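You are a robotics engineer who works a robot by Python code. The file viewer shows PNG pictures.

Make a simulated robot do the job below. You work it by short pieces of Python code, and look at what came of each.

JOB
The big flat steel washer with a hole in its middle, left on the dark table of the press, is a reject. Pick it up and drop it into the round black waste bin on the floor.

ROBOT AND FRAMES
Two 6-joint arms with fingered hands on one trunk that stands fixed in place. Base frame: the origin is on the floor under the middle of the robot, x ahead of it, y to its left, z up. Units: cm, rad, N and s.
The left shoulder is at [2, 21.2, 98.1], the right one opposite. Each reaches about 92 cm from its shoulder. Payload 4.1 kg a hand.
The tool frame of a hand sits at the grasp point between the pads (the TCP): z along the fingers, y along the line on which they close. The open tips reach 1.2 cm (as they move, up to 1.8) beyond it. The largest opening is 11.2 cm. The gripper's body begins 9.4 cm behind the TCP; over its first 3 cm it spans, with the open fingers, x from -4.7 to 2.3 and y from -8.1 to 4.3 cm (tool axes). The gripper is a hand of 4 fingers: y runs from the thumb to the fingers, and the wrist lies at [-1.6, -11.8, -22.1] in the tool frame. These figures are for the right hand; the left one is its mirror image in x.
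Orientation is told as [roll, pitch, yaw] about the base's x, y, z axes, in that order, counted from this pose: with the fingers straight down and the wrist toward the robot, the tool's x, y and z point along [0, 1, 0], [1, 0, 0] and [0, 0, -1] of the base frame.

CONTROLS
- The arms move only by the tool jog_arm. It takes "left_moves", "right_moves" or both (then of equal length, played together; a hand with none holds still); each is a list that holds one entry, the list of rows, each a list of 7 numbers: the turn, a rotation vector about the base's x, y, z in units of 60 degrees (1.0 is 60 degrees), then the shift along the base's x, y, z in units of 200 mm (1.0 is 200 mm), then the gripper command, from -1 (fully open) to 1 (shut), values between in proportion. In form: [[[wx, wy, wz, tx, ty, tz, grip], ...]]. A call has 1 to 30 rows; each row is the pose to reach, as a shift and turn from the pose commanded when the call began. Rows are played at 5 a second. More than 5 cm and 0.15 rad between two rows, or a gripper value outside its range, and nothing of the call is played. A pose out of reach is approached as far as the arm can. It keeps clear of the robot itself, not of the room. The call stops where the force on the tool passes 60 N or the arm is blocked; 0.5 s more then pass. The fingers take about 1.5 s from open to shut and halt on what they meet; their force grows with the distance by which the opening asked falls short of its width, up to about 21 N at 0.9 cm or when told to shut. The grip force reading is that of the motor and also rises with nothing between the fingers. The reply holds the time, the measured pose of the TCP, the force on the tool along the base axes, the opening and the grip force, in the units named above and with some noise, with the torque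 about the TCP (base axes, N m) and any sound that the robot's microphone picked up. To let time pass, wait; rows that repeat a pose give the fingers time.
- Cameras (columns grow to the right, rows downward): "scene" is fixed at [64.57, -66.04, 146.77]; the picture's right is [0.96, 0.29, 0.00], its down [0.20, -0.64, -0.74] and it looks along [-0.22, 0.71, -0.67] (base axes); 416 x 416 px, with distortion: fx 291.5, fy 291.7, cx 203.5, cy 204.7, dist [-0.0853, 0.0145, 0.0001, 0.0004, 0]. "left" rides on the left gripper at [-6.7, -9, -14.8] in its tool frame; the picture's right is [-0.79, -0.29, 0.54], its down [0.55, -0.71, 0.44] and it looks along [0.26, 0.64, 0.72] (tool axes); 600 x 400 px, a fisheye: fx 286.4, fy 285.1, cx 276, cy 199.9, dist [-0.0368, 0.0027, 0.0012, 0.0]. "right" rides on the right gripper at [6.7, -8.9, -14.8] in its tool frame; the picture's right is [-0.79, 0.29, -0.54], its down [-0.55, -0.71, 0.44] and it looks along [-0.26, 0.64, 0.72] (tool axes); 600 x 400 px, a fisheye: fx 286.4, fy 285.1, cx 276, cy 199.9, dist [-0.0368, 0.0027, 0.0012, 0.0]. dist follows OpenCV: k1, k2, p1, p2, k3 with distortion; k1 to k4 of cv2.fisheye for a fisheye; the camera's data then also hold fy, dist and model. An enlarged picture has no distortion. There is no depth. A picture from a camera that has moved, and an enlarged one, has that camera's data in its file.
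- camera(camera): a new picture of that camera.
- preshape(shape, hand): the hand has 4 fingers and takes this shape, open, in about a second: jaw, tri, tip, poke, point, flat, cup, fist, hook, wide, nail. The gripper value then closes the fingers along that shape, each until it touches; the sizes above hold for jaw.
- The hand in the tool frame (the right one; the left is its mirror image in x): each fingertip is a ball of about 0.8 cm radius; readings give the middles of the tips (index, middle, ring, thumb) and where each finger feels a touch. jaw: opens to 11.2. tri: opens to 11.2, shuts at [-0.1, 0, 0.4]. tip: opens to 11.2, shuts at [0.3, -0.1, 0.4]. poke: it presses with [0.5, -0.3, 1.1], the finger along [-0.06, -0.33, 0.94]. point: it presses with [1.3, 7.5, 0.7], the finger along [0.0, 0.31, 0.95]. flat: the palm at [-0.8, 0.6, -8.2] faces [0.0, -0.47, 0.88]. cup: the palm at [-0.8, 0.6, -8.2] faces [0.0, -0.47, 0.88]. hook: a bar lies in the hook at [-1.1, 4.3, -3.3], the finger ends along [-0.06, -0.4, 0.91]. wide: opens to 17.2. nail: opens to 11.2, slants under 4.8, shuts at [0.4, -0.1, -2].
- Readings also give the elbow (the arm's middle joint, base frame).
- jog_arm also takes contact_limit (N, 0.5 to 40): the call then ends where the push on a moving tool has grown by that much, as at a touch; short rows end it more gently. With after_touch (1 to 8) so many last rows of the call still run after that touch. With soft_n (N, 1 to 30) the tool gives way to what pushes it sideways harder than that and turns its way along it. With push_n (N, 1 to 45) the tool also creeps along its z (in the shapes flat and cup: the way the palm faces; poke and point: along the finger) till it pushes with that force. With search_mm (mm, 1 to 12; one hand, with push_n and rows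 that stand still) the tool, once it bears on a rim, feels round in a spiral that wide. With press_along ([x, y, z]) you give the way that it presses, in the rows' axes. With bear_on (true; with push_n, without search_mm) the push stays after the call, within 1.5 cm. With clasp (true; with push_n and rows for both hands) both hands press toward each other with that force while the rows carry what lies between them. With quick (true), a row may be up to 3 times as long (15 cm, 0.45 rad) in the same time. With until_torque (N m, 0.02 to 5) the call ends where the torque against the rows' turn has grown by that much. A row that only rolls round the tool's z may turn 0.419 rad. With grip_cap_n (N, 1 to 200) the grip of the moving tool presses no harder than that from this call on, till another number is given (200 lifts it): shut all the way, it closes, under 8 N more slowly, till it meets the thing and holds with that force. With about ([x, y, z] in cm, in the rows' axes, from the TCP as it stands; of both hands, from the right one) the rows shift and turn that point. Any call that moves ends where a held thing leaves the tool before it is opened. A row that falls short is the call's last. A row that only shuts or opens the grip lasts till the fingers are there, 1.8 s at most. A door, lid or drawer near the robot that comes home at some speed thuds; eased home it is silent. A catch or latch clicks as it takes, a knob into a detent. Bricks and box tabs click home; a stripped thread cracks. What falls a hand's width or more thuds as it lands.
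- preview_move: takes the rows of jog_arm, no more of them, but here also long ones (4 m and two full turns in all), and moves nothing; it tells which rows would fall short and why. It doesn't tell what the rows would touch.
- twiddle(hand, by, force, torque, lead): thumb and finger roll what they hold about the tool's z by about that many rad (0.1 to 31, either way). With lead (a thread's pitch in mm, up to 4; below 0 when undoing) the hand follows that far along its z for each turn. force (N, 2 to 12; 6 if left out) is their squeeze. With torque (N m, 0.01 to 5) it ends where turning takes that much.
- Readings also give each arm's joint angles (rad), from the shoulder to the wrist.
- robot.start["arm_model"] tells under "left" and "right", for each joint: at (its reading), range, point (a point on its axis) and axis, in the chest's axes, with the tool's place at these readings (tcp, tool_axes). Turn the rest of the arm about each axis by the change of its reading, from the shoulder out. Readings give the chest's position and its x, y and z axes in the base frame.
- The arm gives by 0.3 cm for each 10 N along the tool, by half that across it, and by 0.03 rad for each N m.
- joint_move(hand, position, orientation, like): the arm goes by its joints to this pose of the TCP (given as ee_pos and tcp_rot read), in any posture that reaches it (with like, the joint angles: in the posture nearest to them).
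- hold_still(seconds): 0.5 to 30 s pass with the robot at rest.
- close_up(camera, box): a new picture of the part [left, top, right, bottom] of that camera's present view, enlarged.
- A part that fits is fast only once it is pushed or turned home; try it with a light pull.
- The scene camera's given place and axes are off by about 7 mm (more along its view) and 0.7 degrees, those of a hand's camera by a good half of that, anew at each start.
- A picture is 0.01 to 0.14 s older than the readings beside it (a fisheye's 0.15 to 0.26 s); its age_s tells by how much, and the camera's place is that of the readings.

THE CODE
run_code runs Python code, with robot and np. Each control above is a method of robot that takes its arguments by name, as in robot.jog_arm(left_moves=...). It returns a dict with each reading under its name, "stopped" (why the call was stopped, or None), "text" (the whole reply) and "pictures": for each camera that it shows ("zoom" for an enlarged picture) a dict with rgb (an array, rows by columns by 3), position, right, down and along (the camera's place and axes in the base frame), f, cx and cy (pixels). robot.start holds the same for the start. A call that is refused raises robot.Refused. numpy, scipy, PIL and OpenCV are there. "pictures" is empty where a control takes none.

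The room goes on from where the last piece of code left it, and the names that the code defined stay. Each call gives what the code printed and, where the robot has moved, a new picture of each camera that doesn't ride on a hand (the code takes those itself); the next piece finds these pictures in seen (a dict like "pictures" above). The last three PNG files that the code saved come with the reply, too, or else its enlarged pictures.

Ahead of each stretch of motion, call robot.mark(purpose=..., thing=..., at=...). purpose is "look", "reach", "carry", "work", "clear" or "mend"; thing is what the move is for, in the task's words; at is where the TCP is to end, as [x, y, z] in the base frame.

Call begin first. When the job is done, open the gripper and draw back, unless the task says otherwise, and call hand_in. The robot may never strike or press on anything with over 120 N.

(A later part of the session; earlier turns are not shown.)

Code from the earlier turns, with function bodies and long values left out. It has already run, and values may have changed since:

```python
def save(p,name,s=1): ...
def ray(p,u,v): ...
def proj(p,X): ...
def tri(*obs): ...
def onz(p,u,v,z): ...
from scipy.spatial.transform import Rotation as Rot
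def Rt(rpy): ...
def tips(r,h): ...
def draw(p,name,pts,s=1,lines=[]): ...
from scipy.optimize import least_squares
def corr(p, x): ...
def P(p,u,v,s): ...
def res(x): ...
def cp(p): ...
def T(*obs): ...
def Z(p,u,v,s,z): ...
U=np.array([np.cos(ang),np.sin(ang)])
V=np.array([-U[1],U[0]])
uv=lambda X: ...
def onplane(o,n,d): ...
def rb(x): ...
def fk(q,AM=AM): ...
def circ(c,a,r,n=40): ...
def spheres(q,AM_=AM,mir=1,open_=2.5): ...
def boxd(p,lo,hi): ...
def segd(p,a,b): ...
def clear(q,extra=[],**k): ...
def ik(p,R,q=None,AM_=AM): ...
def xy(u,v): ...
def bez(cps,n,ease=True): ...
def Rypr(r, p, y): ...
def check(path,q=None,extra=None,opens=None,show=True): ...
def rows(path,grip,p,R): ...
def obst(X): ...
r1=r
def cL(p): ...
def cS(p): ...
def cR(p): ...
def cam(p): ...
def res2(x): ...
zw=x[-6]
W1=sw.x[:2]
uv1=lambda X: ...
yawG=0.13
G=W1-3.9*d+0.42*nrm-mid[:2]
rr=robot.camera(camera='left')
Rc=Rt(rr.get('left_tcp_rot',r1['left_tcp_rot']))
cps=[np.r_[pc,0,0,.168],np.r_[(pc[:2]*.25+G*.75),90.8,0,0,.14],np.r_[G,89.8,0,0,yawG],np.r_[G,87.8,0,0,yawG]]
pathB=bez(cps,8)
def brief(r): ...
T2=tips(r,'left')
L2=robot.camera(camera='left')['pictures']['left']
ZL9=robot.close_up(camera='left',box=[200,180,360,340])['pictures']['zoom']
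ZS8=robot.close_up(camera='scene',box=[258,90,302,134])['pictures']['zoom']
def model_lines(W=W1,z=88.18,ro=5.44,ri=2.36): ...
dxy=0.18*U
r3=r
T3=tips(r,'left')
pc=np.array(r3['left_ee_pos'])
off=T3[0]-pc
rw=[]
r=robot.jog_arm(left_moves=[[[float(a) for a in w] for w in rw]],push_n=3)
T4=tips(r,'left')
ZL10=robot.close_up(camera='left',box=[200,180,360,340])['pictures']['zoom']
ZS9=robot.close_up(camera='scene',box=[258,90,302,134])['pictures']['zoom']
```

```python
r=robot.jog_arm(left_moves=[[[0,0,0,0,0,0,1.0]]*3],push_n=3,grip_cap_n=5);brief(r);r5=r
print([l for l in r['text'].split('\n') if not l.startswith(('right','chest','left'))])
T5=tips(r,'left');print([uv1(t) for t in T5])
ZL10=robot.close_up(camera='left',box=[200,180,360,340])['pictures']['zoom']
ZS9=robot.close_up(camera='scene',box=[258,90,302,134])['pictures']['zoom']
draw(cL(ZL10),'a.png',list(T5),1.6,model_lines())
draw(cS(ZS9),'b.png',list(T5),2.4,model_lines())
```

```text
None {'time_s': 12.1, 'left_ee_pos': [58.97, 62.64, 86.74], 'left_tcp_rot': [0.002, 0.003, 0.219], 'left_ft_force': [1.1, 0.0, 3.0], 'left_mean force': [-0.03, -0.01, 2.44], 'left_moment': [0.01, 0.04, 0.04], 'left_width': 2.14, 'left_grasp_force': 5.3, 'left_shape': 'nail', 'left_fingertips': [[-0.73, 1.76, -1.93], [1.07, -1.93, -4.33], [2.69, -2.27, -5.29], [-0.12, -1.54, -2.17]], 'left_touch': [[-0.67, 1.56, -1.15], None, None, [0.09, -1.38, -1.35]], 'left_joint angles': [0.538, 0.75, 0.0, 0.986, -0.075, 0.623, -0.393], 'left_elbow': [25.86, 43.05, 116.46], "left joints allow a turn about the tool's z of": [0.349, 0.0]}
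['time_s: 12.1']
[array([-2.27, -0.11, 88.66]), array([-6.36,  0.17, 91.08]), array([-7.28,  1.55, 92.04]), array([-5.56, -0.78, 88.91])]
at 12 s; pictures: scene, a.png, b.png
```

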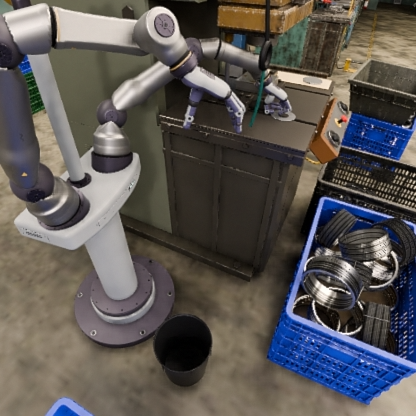

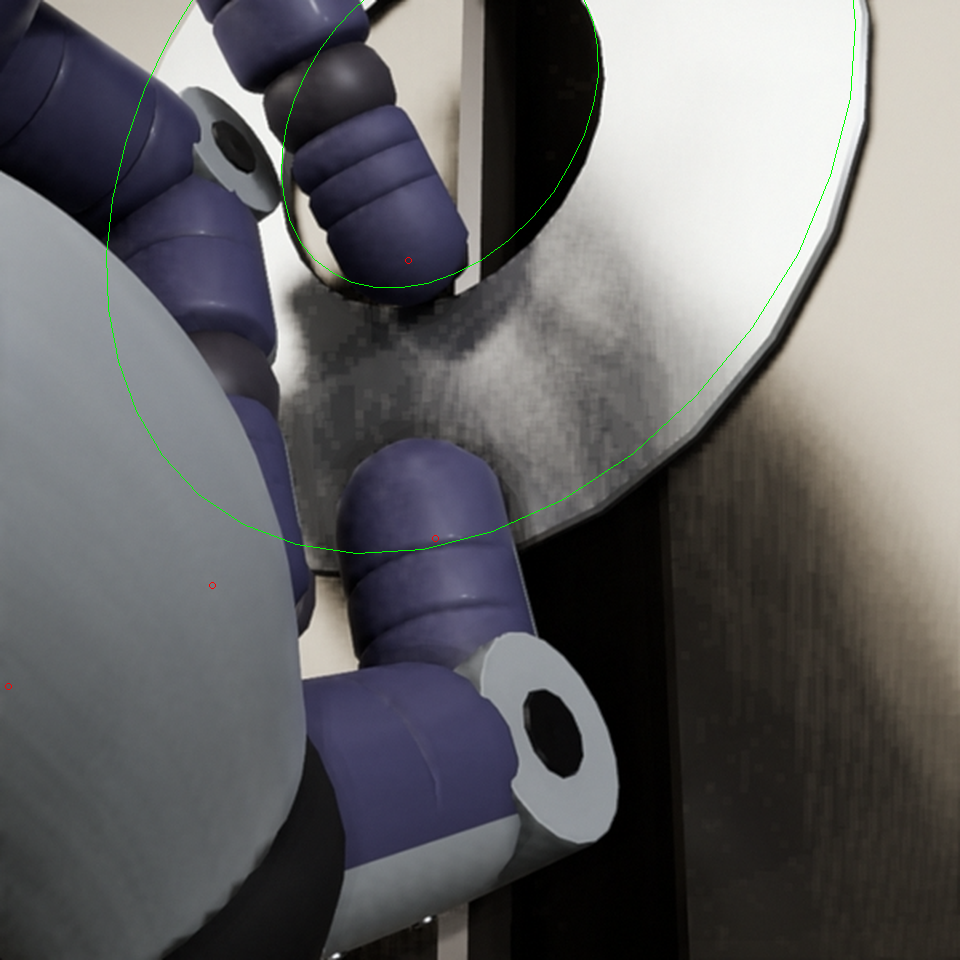

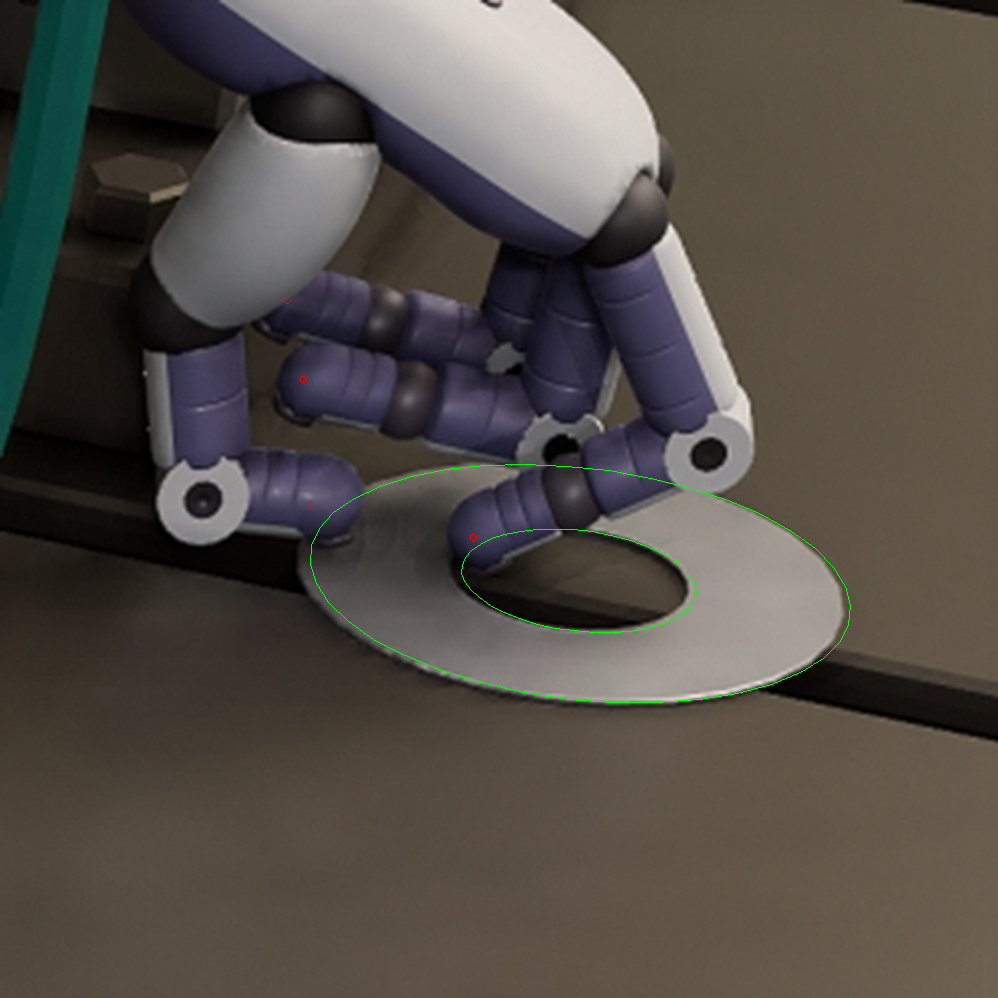

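```python
ZS10=robot.close_up(camera='scene',box=[268,104,288,124])['pictures']['zoom'];save(ZS10,'a.png',2.2)
ZR10=robot.close_up(camera='right',box=[58,4,102,40])['pictures']['zoom'];save(ZR10,'b.png',1.6)
ZL11=robot.close_up(camera='left',box=[230,215,320,305])['pictures']['zoom'];save(ZL11,'c.png',1.6)
```

```text
at 12 s; pictures: a.png, b.png, c.png
```

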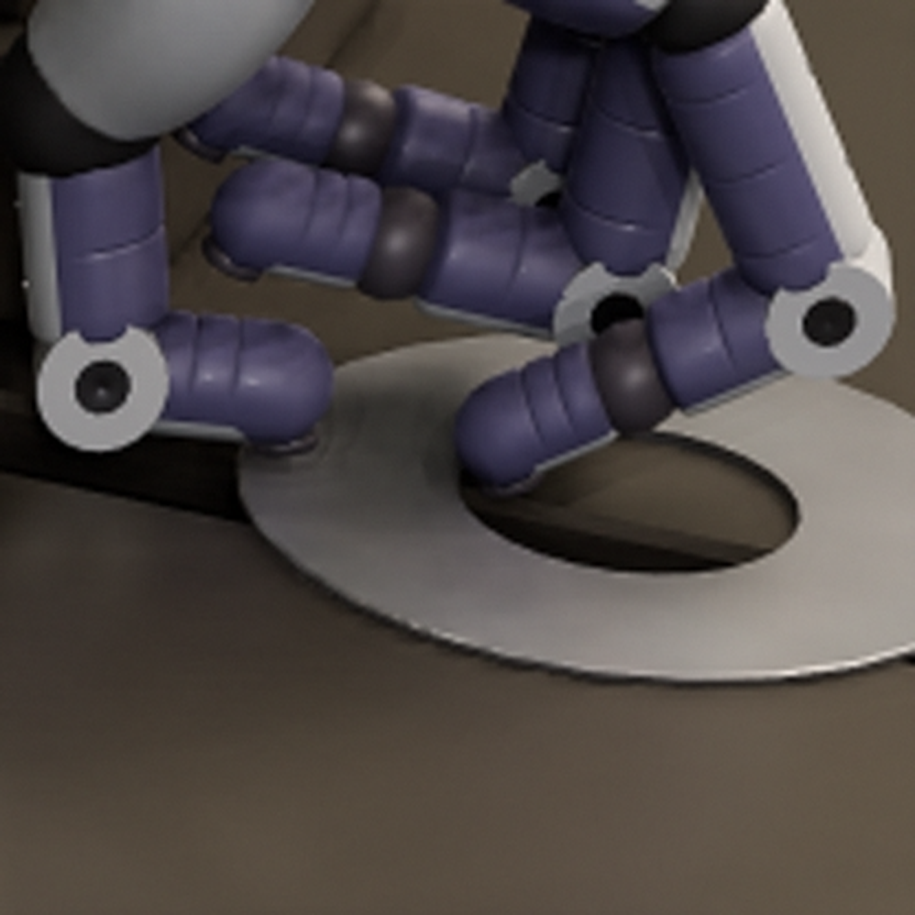

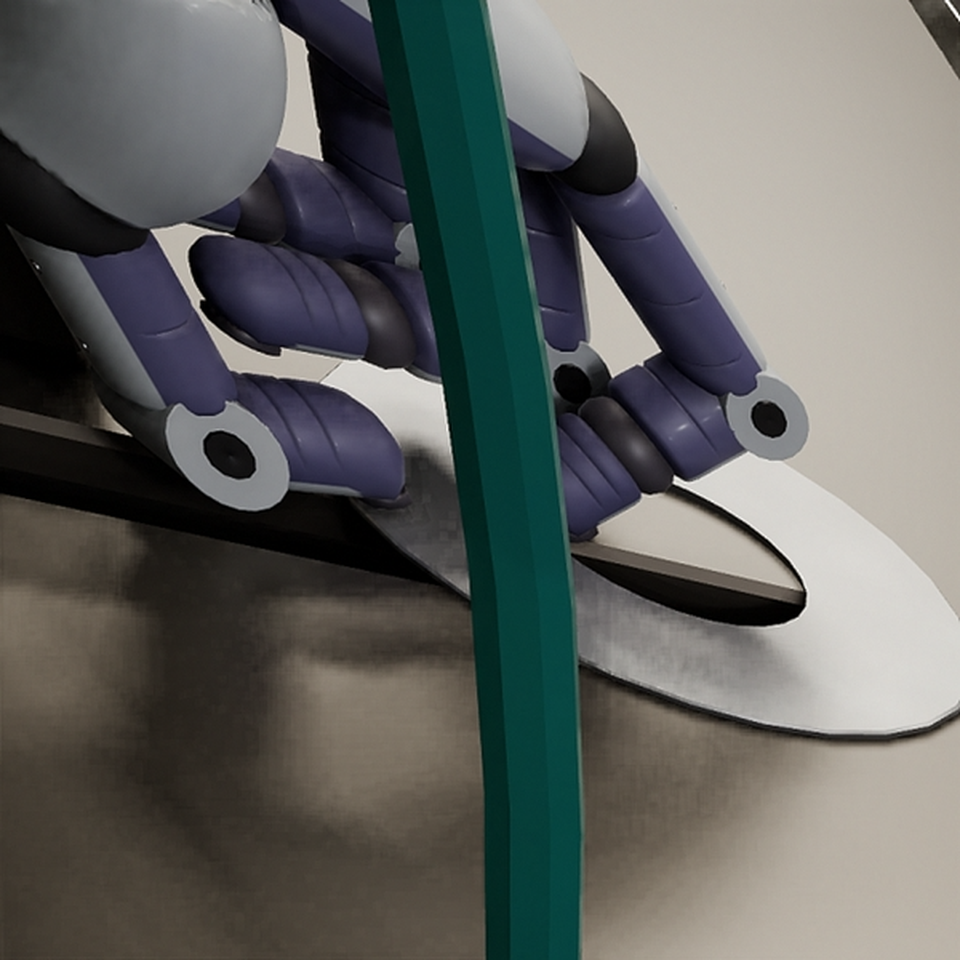

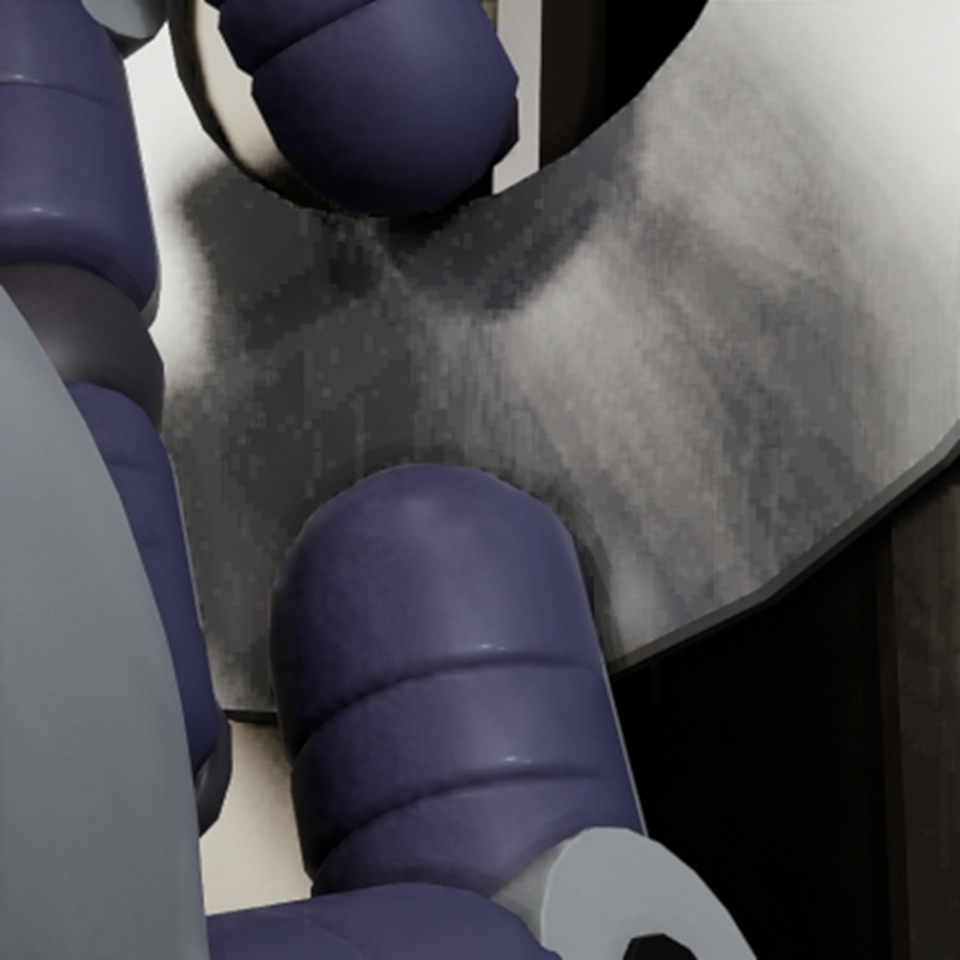

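```python
robot.mark(purpose='carry',thing='the big flat steel washer',at=[40.0,-20.0,40.0])
rw=[[0,0,0,0,0,z/20,1.0] for z in (0.0,0.3,0.9,1.6,2.2)]
r=robot.jog_arm(left_moves=[rw],grip_cap_n=8);brief(r);r6=r
print([l for l in r['text'].split('\n') if not l.startswith(('right','chest','left'))])
T6=tips(r,'left');print([uv1(t) for t in T6])
ZL10=robot.close_up(camera='left',box=[180,130,380,330])['pictures']['zoom']
ZS9=robot.close_up(camera='scene',box=[258,90,302,134])['pictures']['zoom']
draw(cL(ZL10),'a.png',list(T6),1.6,model_lines())
draw(cS(ZS9),'b.png',list(T6),2.4,model_lines())
ZR10=robot.close_up(camera='right',box=[58,0,112,40])['pictures']['zoom'];save(ZR10,'c.png',1.6)
```

```text
stopped in row 4 (left hand): the held thing left the tool; the commanded pose is now the measured one {'time_s': 13.3, 'left_ee_pos': [58.98, 62.53, 87.1], 'left_tcp_rot': [0.002, 0.004, 0.219], 'left_ft_force': [0.0, -0.7, -0.6], 'left_moment': [0.01, 0.01, 0.01], 'left_width': 1.03, 'left_grasp_force': 8.6, 'left_shape': 'nail', 'left_fingertips': [[-0.83, 1.15, -2.16], [1.12, -1.95, -5.49], [2.79, -2.38, -6.34], [-0.04, -0.92, -2.2]], 'left_joint angles': [0.536, 0.745, 0.0, 0.991, -0.077, 0.625, -0.391], 'left_elbow': [25.92, 42.99, 116.42], "left joints allow a turn about the tool's z of": [0.349, 0.0]}
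['time_s: 13.3', 'stopped in row 4 (left hand): the held thing left the tool; the commanded pose is now the measured one']
[array([-2.77, -0.54, 89.25]), array([-6.36,  0.1 , 92.6 ]), array([-7.38,  1.49, 93.46]), array([-4.98, -0.58, 89.3 ])]
at 14 s; pictures: scene, a.png, b.png, c.png
```

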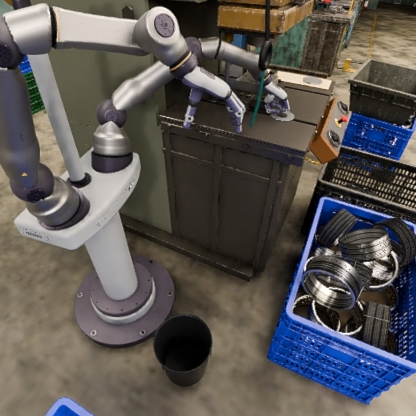

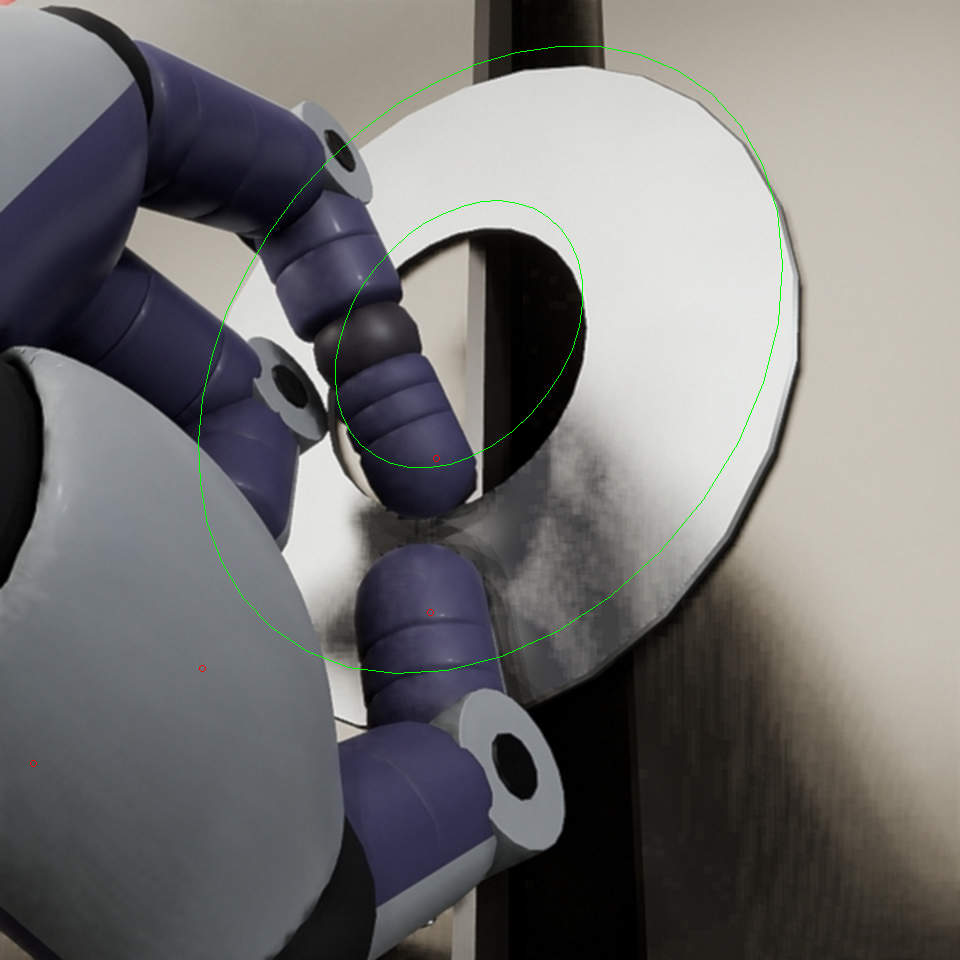

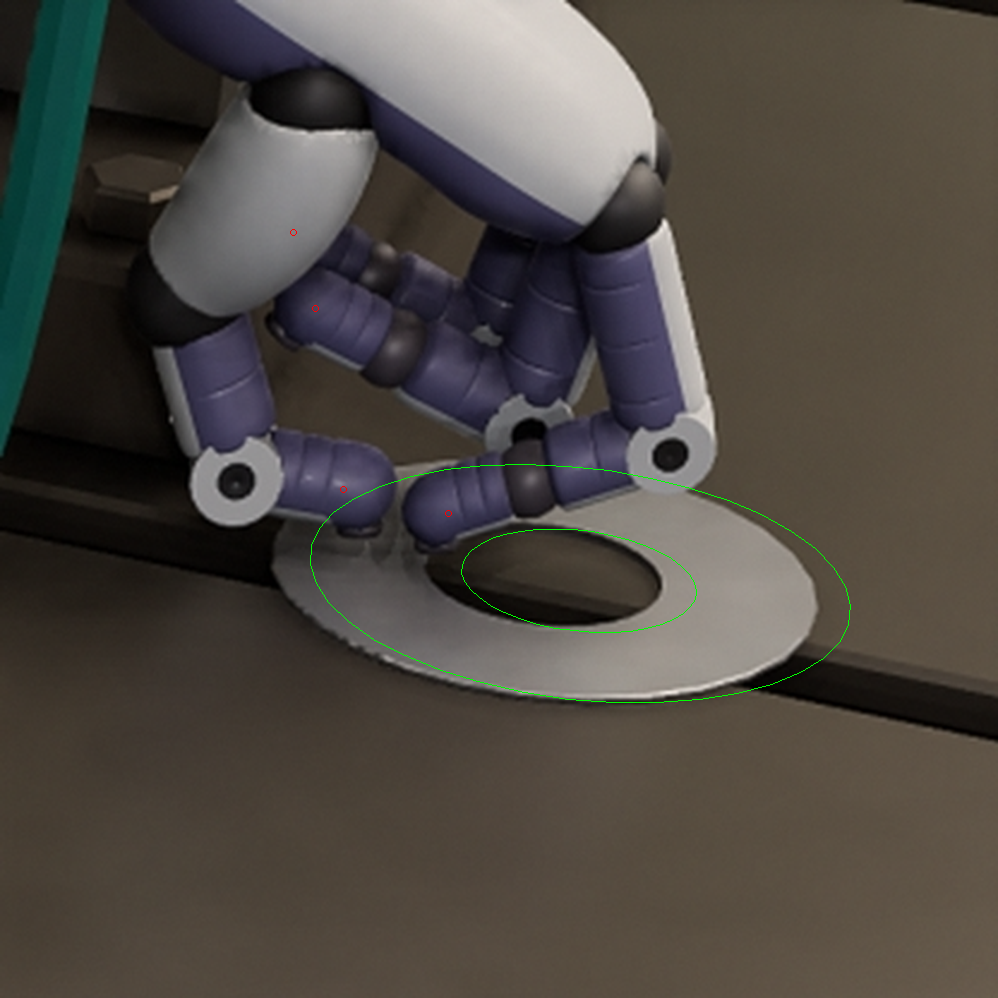

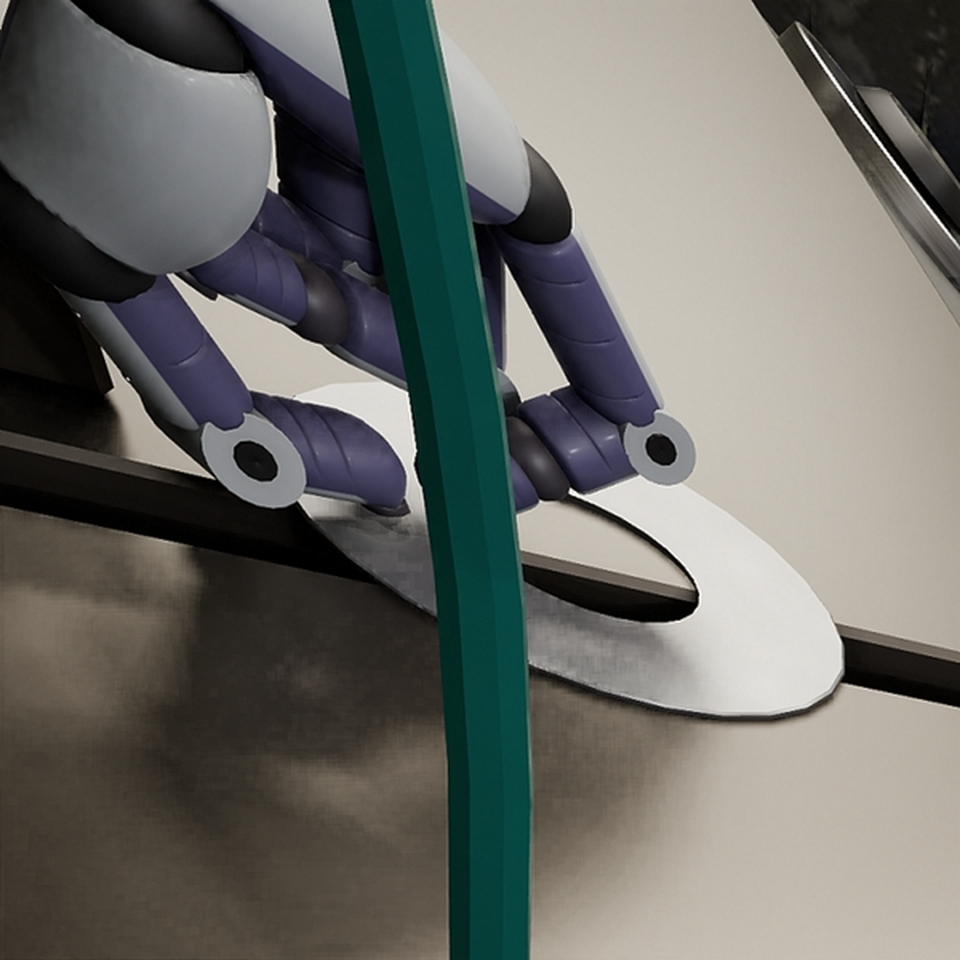

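```python
ZL12=ZL10
oo=np.array([Z(ZL12,*a,1.6,zw) for a in [(585,66),(700,101),(778,197),(798,300),(780,455),(720,560),(640,645),(540,700),(430,122),(505,82),(345,718)]])
ii=np.array([Z(ZL12,*a,1.6,zw) for a in [(490,228),(560,258),(586,330),(560,430),(490,497),(400,272),(330,420),(360,490)]])
sw=least_squares(lambda y:np.r_[np.linalg.norm(oo[:,:2]-y[:2],axis=1)-y[2],np.linalg.norm(ii[:,:2]-y[:2],axis=1)-y[3]],[63,62,5.5,2.3]);print(sw.x,np.abs(sw.fun).max())
W2=sw.x[:2];print(uv1(np.r_[W2,zw]))
print('scene',uv1(Z(ZS9,545,575,2.4,zw)))
print('slot',[uv1(Z(ZL12,*a,1.6,88.02)) for a in [(475,20),(468,260),(452,940),(603,20),(632,700),(645,940)]])
ftO=np.array([[-1.14,6.27,0.4],[-0.01,-6.39,0.11]])
def pose_for(roll,zc=87.85,uc=None,vc=-1.58):
    uc=uv1(np.r_[W2,0])[0] if uc is None else uc
    def f(y):
        R=Rt([roll,y[3],y[4]]);a=y[:3]+R@ftO[0];b=y[:3]+R@ftO[1]
        A=np.r_[(a[:2]-W1)@U,(a[:2]-W1)@V,a[2]];B=np.r_[(b[:2]-W1)@U,(b[:2]-W1)@V,b[2]]
        return [A[1]-vc,B[1]-vc,A[2]-zc,B[2]-zc,(A[0]+B[0])/2-uc]
    y=least_squares(f,[62,61,88,0,0]).x;return np.r_[y[:3],roll,y[3],y[4]]
q6=np.array(r6['left_joint angles'])
for roll in (0,0.05,0.1,0.15,0.2):
    w=pose_for(roll)
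    for dz in (0,2.5):
        q,e=ik(w[:3]+[0,0,dz],Rt(w[3:]),q6);c=clear(q,open_=6.3)
        print(roll,dz,w.round(3),round(e,2),q.round(2),{k:v for k,v in c.items() if v[0]<5 and k!='table'})
```

```text
[62.38043852 62.06834783  5.51490144  2.41586694] 0.2519560140225856
[-0.73 -0.1  88.18]
scene [-0.66 -0.1  88.18]
slot [array([ 6.71, -0.18, 88.02]), array([ 1.33, -0.18, 88.02]), array([-8.73, -0.23, 88.02]), array([ 5.39, -2.82, 88.02]), array([-6.06, -2.82, 88.02]), array([-8.74, -2.85, 88.02])]
0 0 [62.231 61.175 88.106  0.    -0.023 -0.076] 0.0 [ 0.54  0.95  0.    0.47  0.15  1.02 -0.77] {'plate': (3.8, 'wrist'), 'ring': (4.0, 'fore'), 'diebase': (1.8, 'thumb')}
0 2.5 [62.231 61.175 88.106  0.    -0.023 -0.076] 0.01 [ 0.53  0.98  0.    0.32  0.13  1.14 -0.73] {'ram': (4.1, 'fore'), 'plate': (1.5, 'wrist'), 'ring': (3.5, 'fore'), 'diebase': (2.2, 'thumb')}
0.05 0 [62.228 61.162 88.135  0.05  -0.027 -0.077] 0.01 [ 0.52  0.88  0.    0.63  0.11  0.89 -0.78] {'plate': (4.1, 'wrist'), 'ring': (3.3, 'fore'), 'diebase': (2.0, 'thumb')}
0.05 2.5 [62.228 61.162 88.135  0.05  -0.027 -0.077] 0.0 [ 0.51  0.88  0.    0.55  0.1   0.97 -0.75] {'ram': (3.7, 'fore'), 'plate': (1.8, 'wrist'), 'ring': (2.8, 'fore'), 'diebase': (2.3, 'thumb')}
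0.1 0 [62.226 61.147 88.163  0.1   -0.032 -0.079] 0.0 [ 0.51  0.84  0.    0.75  0.07  0.79 -0.78] {'ram': (4.8, 'elbow'), 'plate': (4.6, 'wrist'), 'ring': (2.5, 'fore'), 'diebase': (2.1, 'thumb')}
0.1 2.5 [62.226 61.147 88.163  0.1   -0.032 -0.079] 0.0 [ 0.5   0.82  0.    0.69  0.06  0.85 -0.75] {'ram': (3.5, 'fore'), 'plate': (2.4, 'wrist'), 'ring': (1.9, 'fore'), 'diebase': (2.5, 'thumb')}
0.15 0 [62.223 61.131 88.19   0.15  -0.036 -0.081] 0.0 [ 0.5   0.8   0.    0.86  0.03  0.69 -0.77] {'ram': (4.8, 'elbow'), 'ring': (1.7, 'fore'), 'diebase': (2.3, 'thumb')}
0.15 2.5 [62.223 61.131 88.19   0.15  -0.036 -0.081] 0.0 [ 0.48  0.78  0.    0.81  0.01  0.75 -0.74] {'ram': (3.6, 'fore'), 'plate': (3.1, 'wrist'), 'ring': (1.1, 'cap'), 'diebase': (2.6, 'thumb')}
0.2 0 [62.22  61.113 88.216  0.2   -0.04  -0.083] 0.02 [ 0.48  0.76  0.    0.95 -0.03  0.6  -0.74] {'ring': (1.1, 'cap'), 'hose': (4.3, 'fore'), 'diebase': (2.4, 'thumb')}
0.2 2.5 [62.22  61.113 88.216  0.2   -0.04  -0.083] 0.02 [ 0.47  0.75  0.    0.91 -0.05  0.66 -0.72] {'ram': (3.9, 'fore'), 'plate': (3.9, 'wrist'), 'ring': (0.0, 'cap'), 'hose': (4.6, 'fore'), 'diebase': (2.6, 'thumb')}
at 14 s; pictures: none, as the robot has not moved
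```

```python
wF=pose_for(0.04,vc=-1.55,uc=-0.72);print(wF)
pc=np.array(r6['left_ee_pos']);rc=np.array(r6['left_tcp_rot'])
w0=np.r_[pc,rc]
def mix(k,z): 
    w=w0*(1-k)+wF*k;w[2]=z;return w
pathC=np.array([mix(0,87.7),mix(0.03,88.8),mix(0.1,89.8),mix(0.22,90.3),mix(0.38,90.4),mix(0.56,90.4),mix(0.72,90.4),mix(0.86,90.4),mix(0.95,90.3),mix(1,90.1),mix(1,89.85),mix(1,89.7)])
gC=np.array([0.8,0.6,0.4,0.25,0.0,-0.27,-0.54,-0.8,-1,-1,-1,-1])
out=check(pathC,q6,opens=(1-gC)/2*11.2/2+0.8)
robot.mark(purpose='mend',thing='the big flat steel washer',at=[float(a) for a in wF[:3]])
r=robot.jog_arm(left_moves=rows(pathC,gC,pc,Rt(rc)),grip_cap_n=200);brief(r);r7=r
T7=tips(r,'left');print([uv1(t) for t in T7])
def model_lines(W=W2,z=88.18,ro=5.48,ri=2.38):
    zz=np.array([0,0,1.]);return [circ(np.r_[W,z],zz,ro),circ(np.r_[W,z],zz,ri)]+[[np.r_[W1+u*U+v*V,88.02] for u in np.linspace(-12,12,20)] for v in (-0.27,-2.84)]
ZL13=robot.close_up(camera='left',box=[170,140,420,390])['pictures']['zoom']
ZS11=robot.close_up(camera='scene',box=[258,90,302,134])['pictures']['zoom']
ZR11=robot.close_up(camera='right',box=[54,0,124,45])['pictures']['zoom']
draw(cL(ZL13),'a.png',list(T7),1.7,model_lines())
draw(cS(ZS11),'b.png',list(T7),2.4,model_lines())
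draw(cR(ZR11),'c.png',list(T7),1.7,model_lines())
```

```text
[62.24362084 61.19228035 88.12927963  0.04       -0.02645165 -0.07721011]
0 [58.98 62.53 87.7   0.    0.    0.22] 0.0 {'ram': (3.8, 'elbow'), 'ring': (3.5, 'cap'), 'diebase': (1.8, 'thumb'), 'table': (-0.8, 'fing')}
1 [59.08 62.49 88.8   0.    0.    0.21] 0.0 {'ram': (3.7, 'elbow'), 'plate': (3.8, 'wrist'), 'ring': (3.1, 'cap'), 'diebase': (1.9, 'thumb'), 'table': (-0.1, 'fing')}
2 [59.31 62.4  89.8   0.01  0.    0.19] 0.0 {'ram': (3.5, 'fore'), 'plate': (2.9, 'wrist'), 'ring': (2.8, 'cap'), 'diebase': (2.1, 'thumb'), 'table': (0.9, 'fing')}
3 [59.7  62.24 90.3   0.01 -0.    0.15] 0.0 {'ram': (3.2, 'fore'), 'plate': (2.4, 'wrist'), 'ring': (2.8, 'cap'), 'diebase': (2.4, 'thumb'), 'table': (1.4, 'thumb')}
4 [60.22 62.02 90.4   0.02 -0.01  0.11] 0.0 {'ram': (3.2, 'fore'), 'plate': (2.2, 'wrist'), 'ring': (2.8, 'cap'), 'diebase': (2.5, 'thumb'), 'table': (1.5, 'thumb')}
5 [60.81 61.78 90.4   0.02 -0.01  0.05] 0.0 {'ram': (3.3, 'fore'), 'plate': (2.1, 'wrist'), 'ring': (2.9, 'fore'), 'diebase': (2.5, 'thumb'), 'table': (1.5, 'thumb')}
6 [61.33 61.57 90.4   0.03 -0.02  0.01] 0.0 {'ram': (3.4, 'fore'), 'plate': (2.0, 'wrist'), 'ring': (2.9, 'fore'), 'diebase': (2.4, 'thumb'), 'table': (1.5, 'thumb')}
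7 [61.79 61.38 90.4   0.03 -0.02 -0.04] 0.0 {'ram': (3.7, 'fore'), 'plate': (2.0, 'wrist'), 'ring': (3.0, 'fore'), 'diebase': (2.4, 'thumb'), 'table': (1.4, 'thumb')}
8 [62.08 61.26 90.3   0.04 -0.02 -0.06] 0.0 {'ram': (3.9, 'fore'), 'plate': (2.0, 'wrist'), 'ring': (3.0, 'fore'), 'diebase': (2.2, 'thumb'), 'table': (1.3, 'thumb')}
9 [62.24 61.19 90.1   0.04 -0.03 -0.08] 0.0 {'plate': (2.2, 'wrist'), 'ring': (3.0, 'fore'), 'diebase': (2.1, 'thumb'), 'table': (1.1, 'thumb')}
10 [62.24 61.19 89.85  0.04 -0.03 -0.08] 0.0 {'plate': (2.4, 'wrist'), 'ring': (3.1, 'fore'), 'diebase': (2.0, 'thumb'), 'table': (0.8, 'thumb')}
11 [62.24 61.19 89.7   0.04 -0.03 -0.08] 0.0 {'plate': (2.6, 'wrist'), 'ring': (3.1, 'fore'), 'diebase': (2.0, 'thumb'), 'table': (0.7, 'thumb')}
None {'time_s': 16.4, 'left_ee_pos': [62.14, 61.12, 89.42], 'left_tcp_rot': [0.043, -0.023, -0.078], 'left_ft_force': [0.3, 0.0, 0.3], 'left_moment': [0.02, -0.02, 0.0], 'left_width': 10.75, 'left_grasp_force': 0.1, 'left_shape': 'nail', 'left_fingertips': [[-1.19, 6.15, 0.38], [1.1, -1.56, -3.51], [2.72, -2.07, -4.45], [-0.12, -6.34, 0.24]], 'left_joint angles': [0.518, 0.888, 0.0, 0.567, 0.103, 0.956, -0.757], 'left_elbow': [29.37, 42.74, 112.13], "left joints allow a turn about the tool's z of": [0.0, -0.349]}
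[array([ 5.43, -1.7 , 89.13]), array([-2.53, -0.27, 92.94]), array([-3.19,  1.26, 93.93]), array([-7.11, -1.73, 89.03])]
at 16 s; pictures: scene, a.png, b.png, c.png
```

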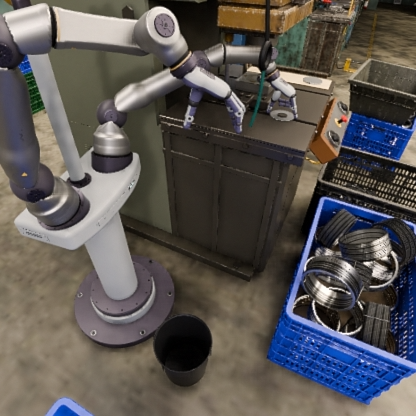

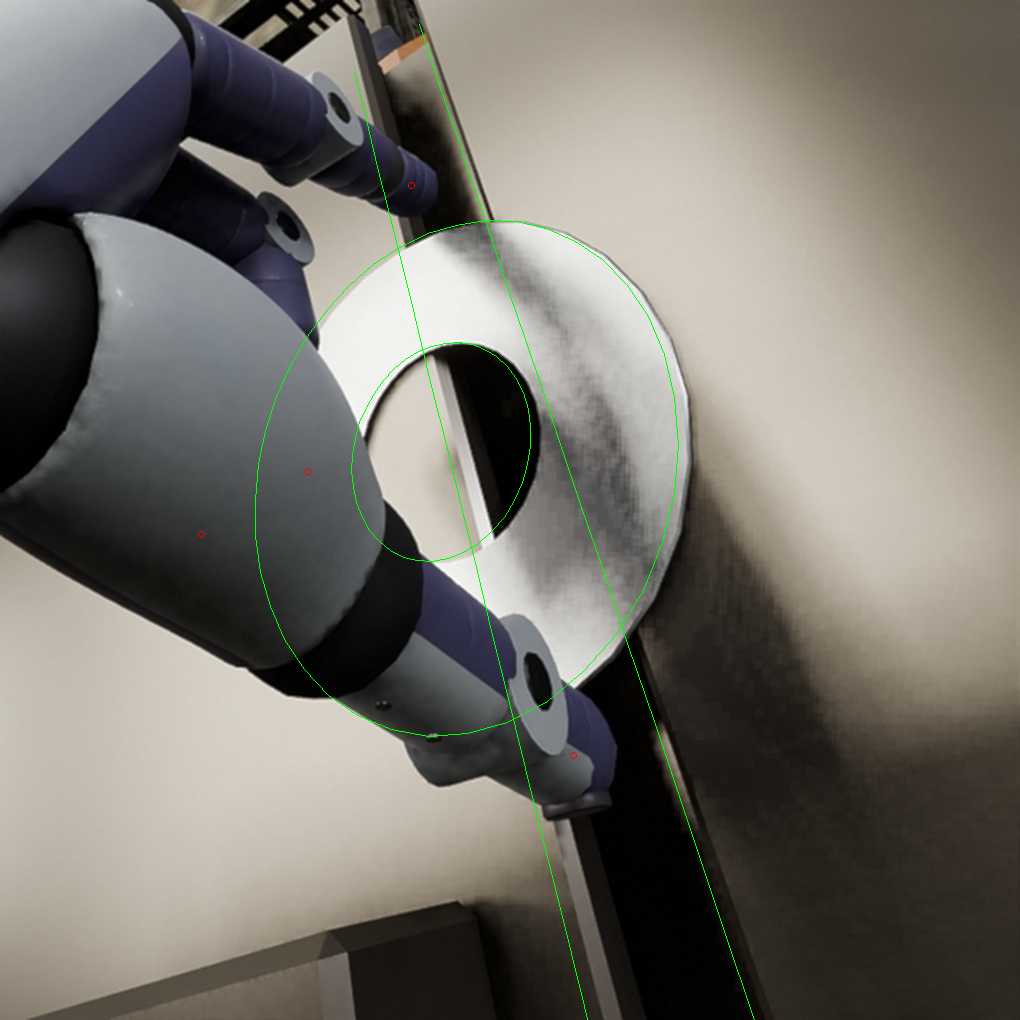

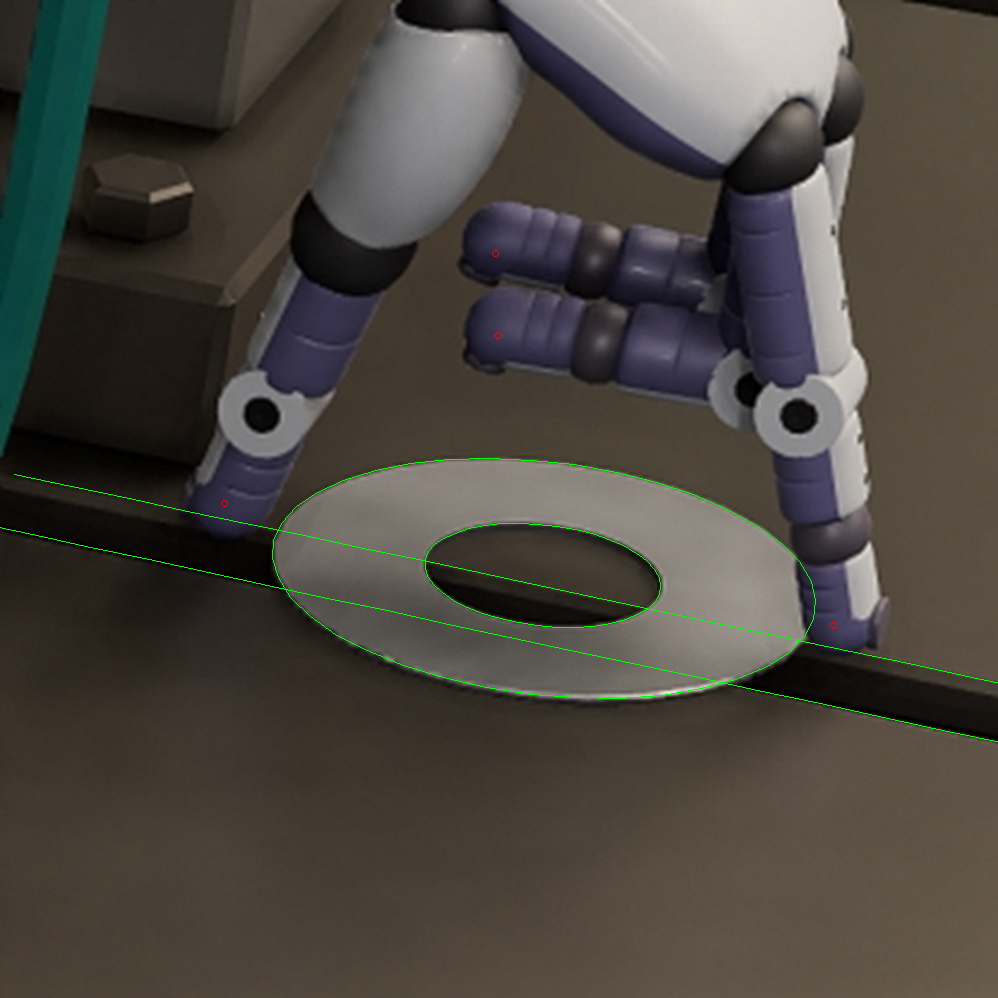

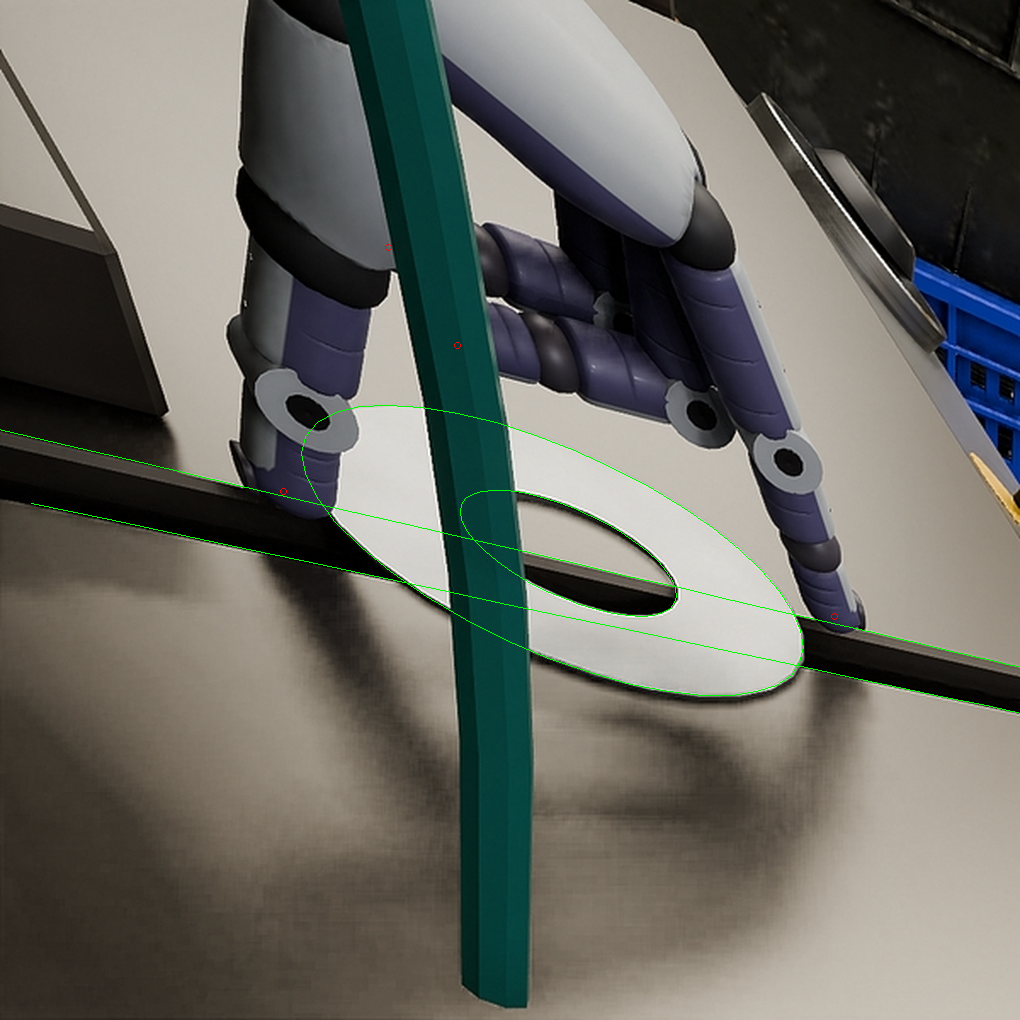

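```python
ZLd=robot.close_up(camera='left',box=[235,150,335,250])['pictures']['zoom']
ZLe=robot.close_up(camera='left',box=[255,270,365,380])['pictures']['zoom']
ZLf=robot.close_up(camera='left',box=[230,180,370,320])['pictures']['zoom']
for p in (ZL13,ZLd,ZLe,ZLf): print(p['position'],p['along'])
draw(cL(ZLd),'a.png',list(T7),1.6,model_lines())
draw(cL(ZLe),'b.png',list(T7),1.6,model_lines())
draw(cL(ZLf),'c.png',list(T7),1.6,model_lines())
```

```text
[ 52.28  54.44 103.65] [ 0.679   0.2385 -0.6943]
[ 52.28  54.44 103.65] [ 0.679   0.2385 -0.6943]
[ 52.28  54.44 103.65] [ 0.679   0.2385 -0.6943]
[ 52.28  54.44 103.65] [ 0.679   0.2385 -0.6943]
at 16 s; pictures: a.png, b.png, c.png
```

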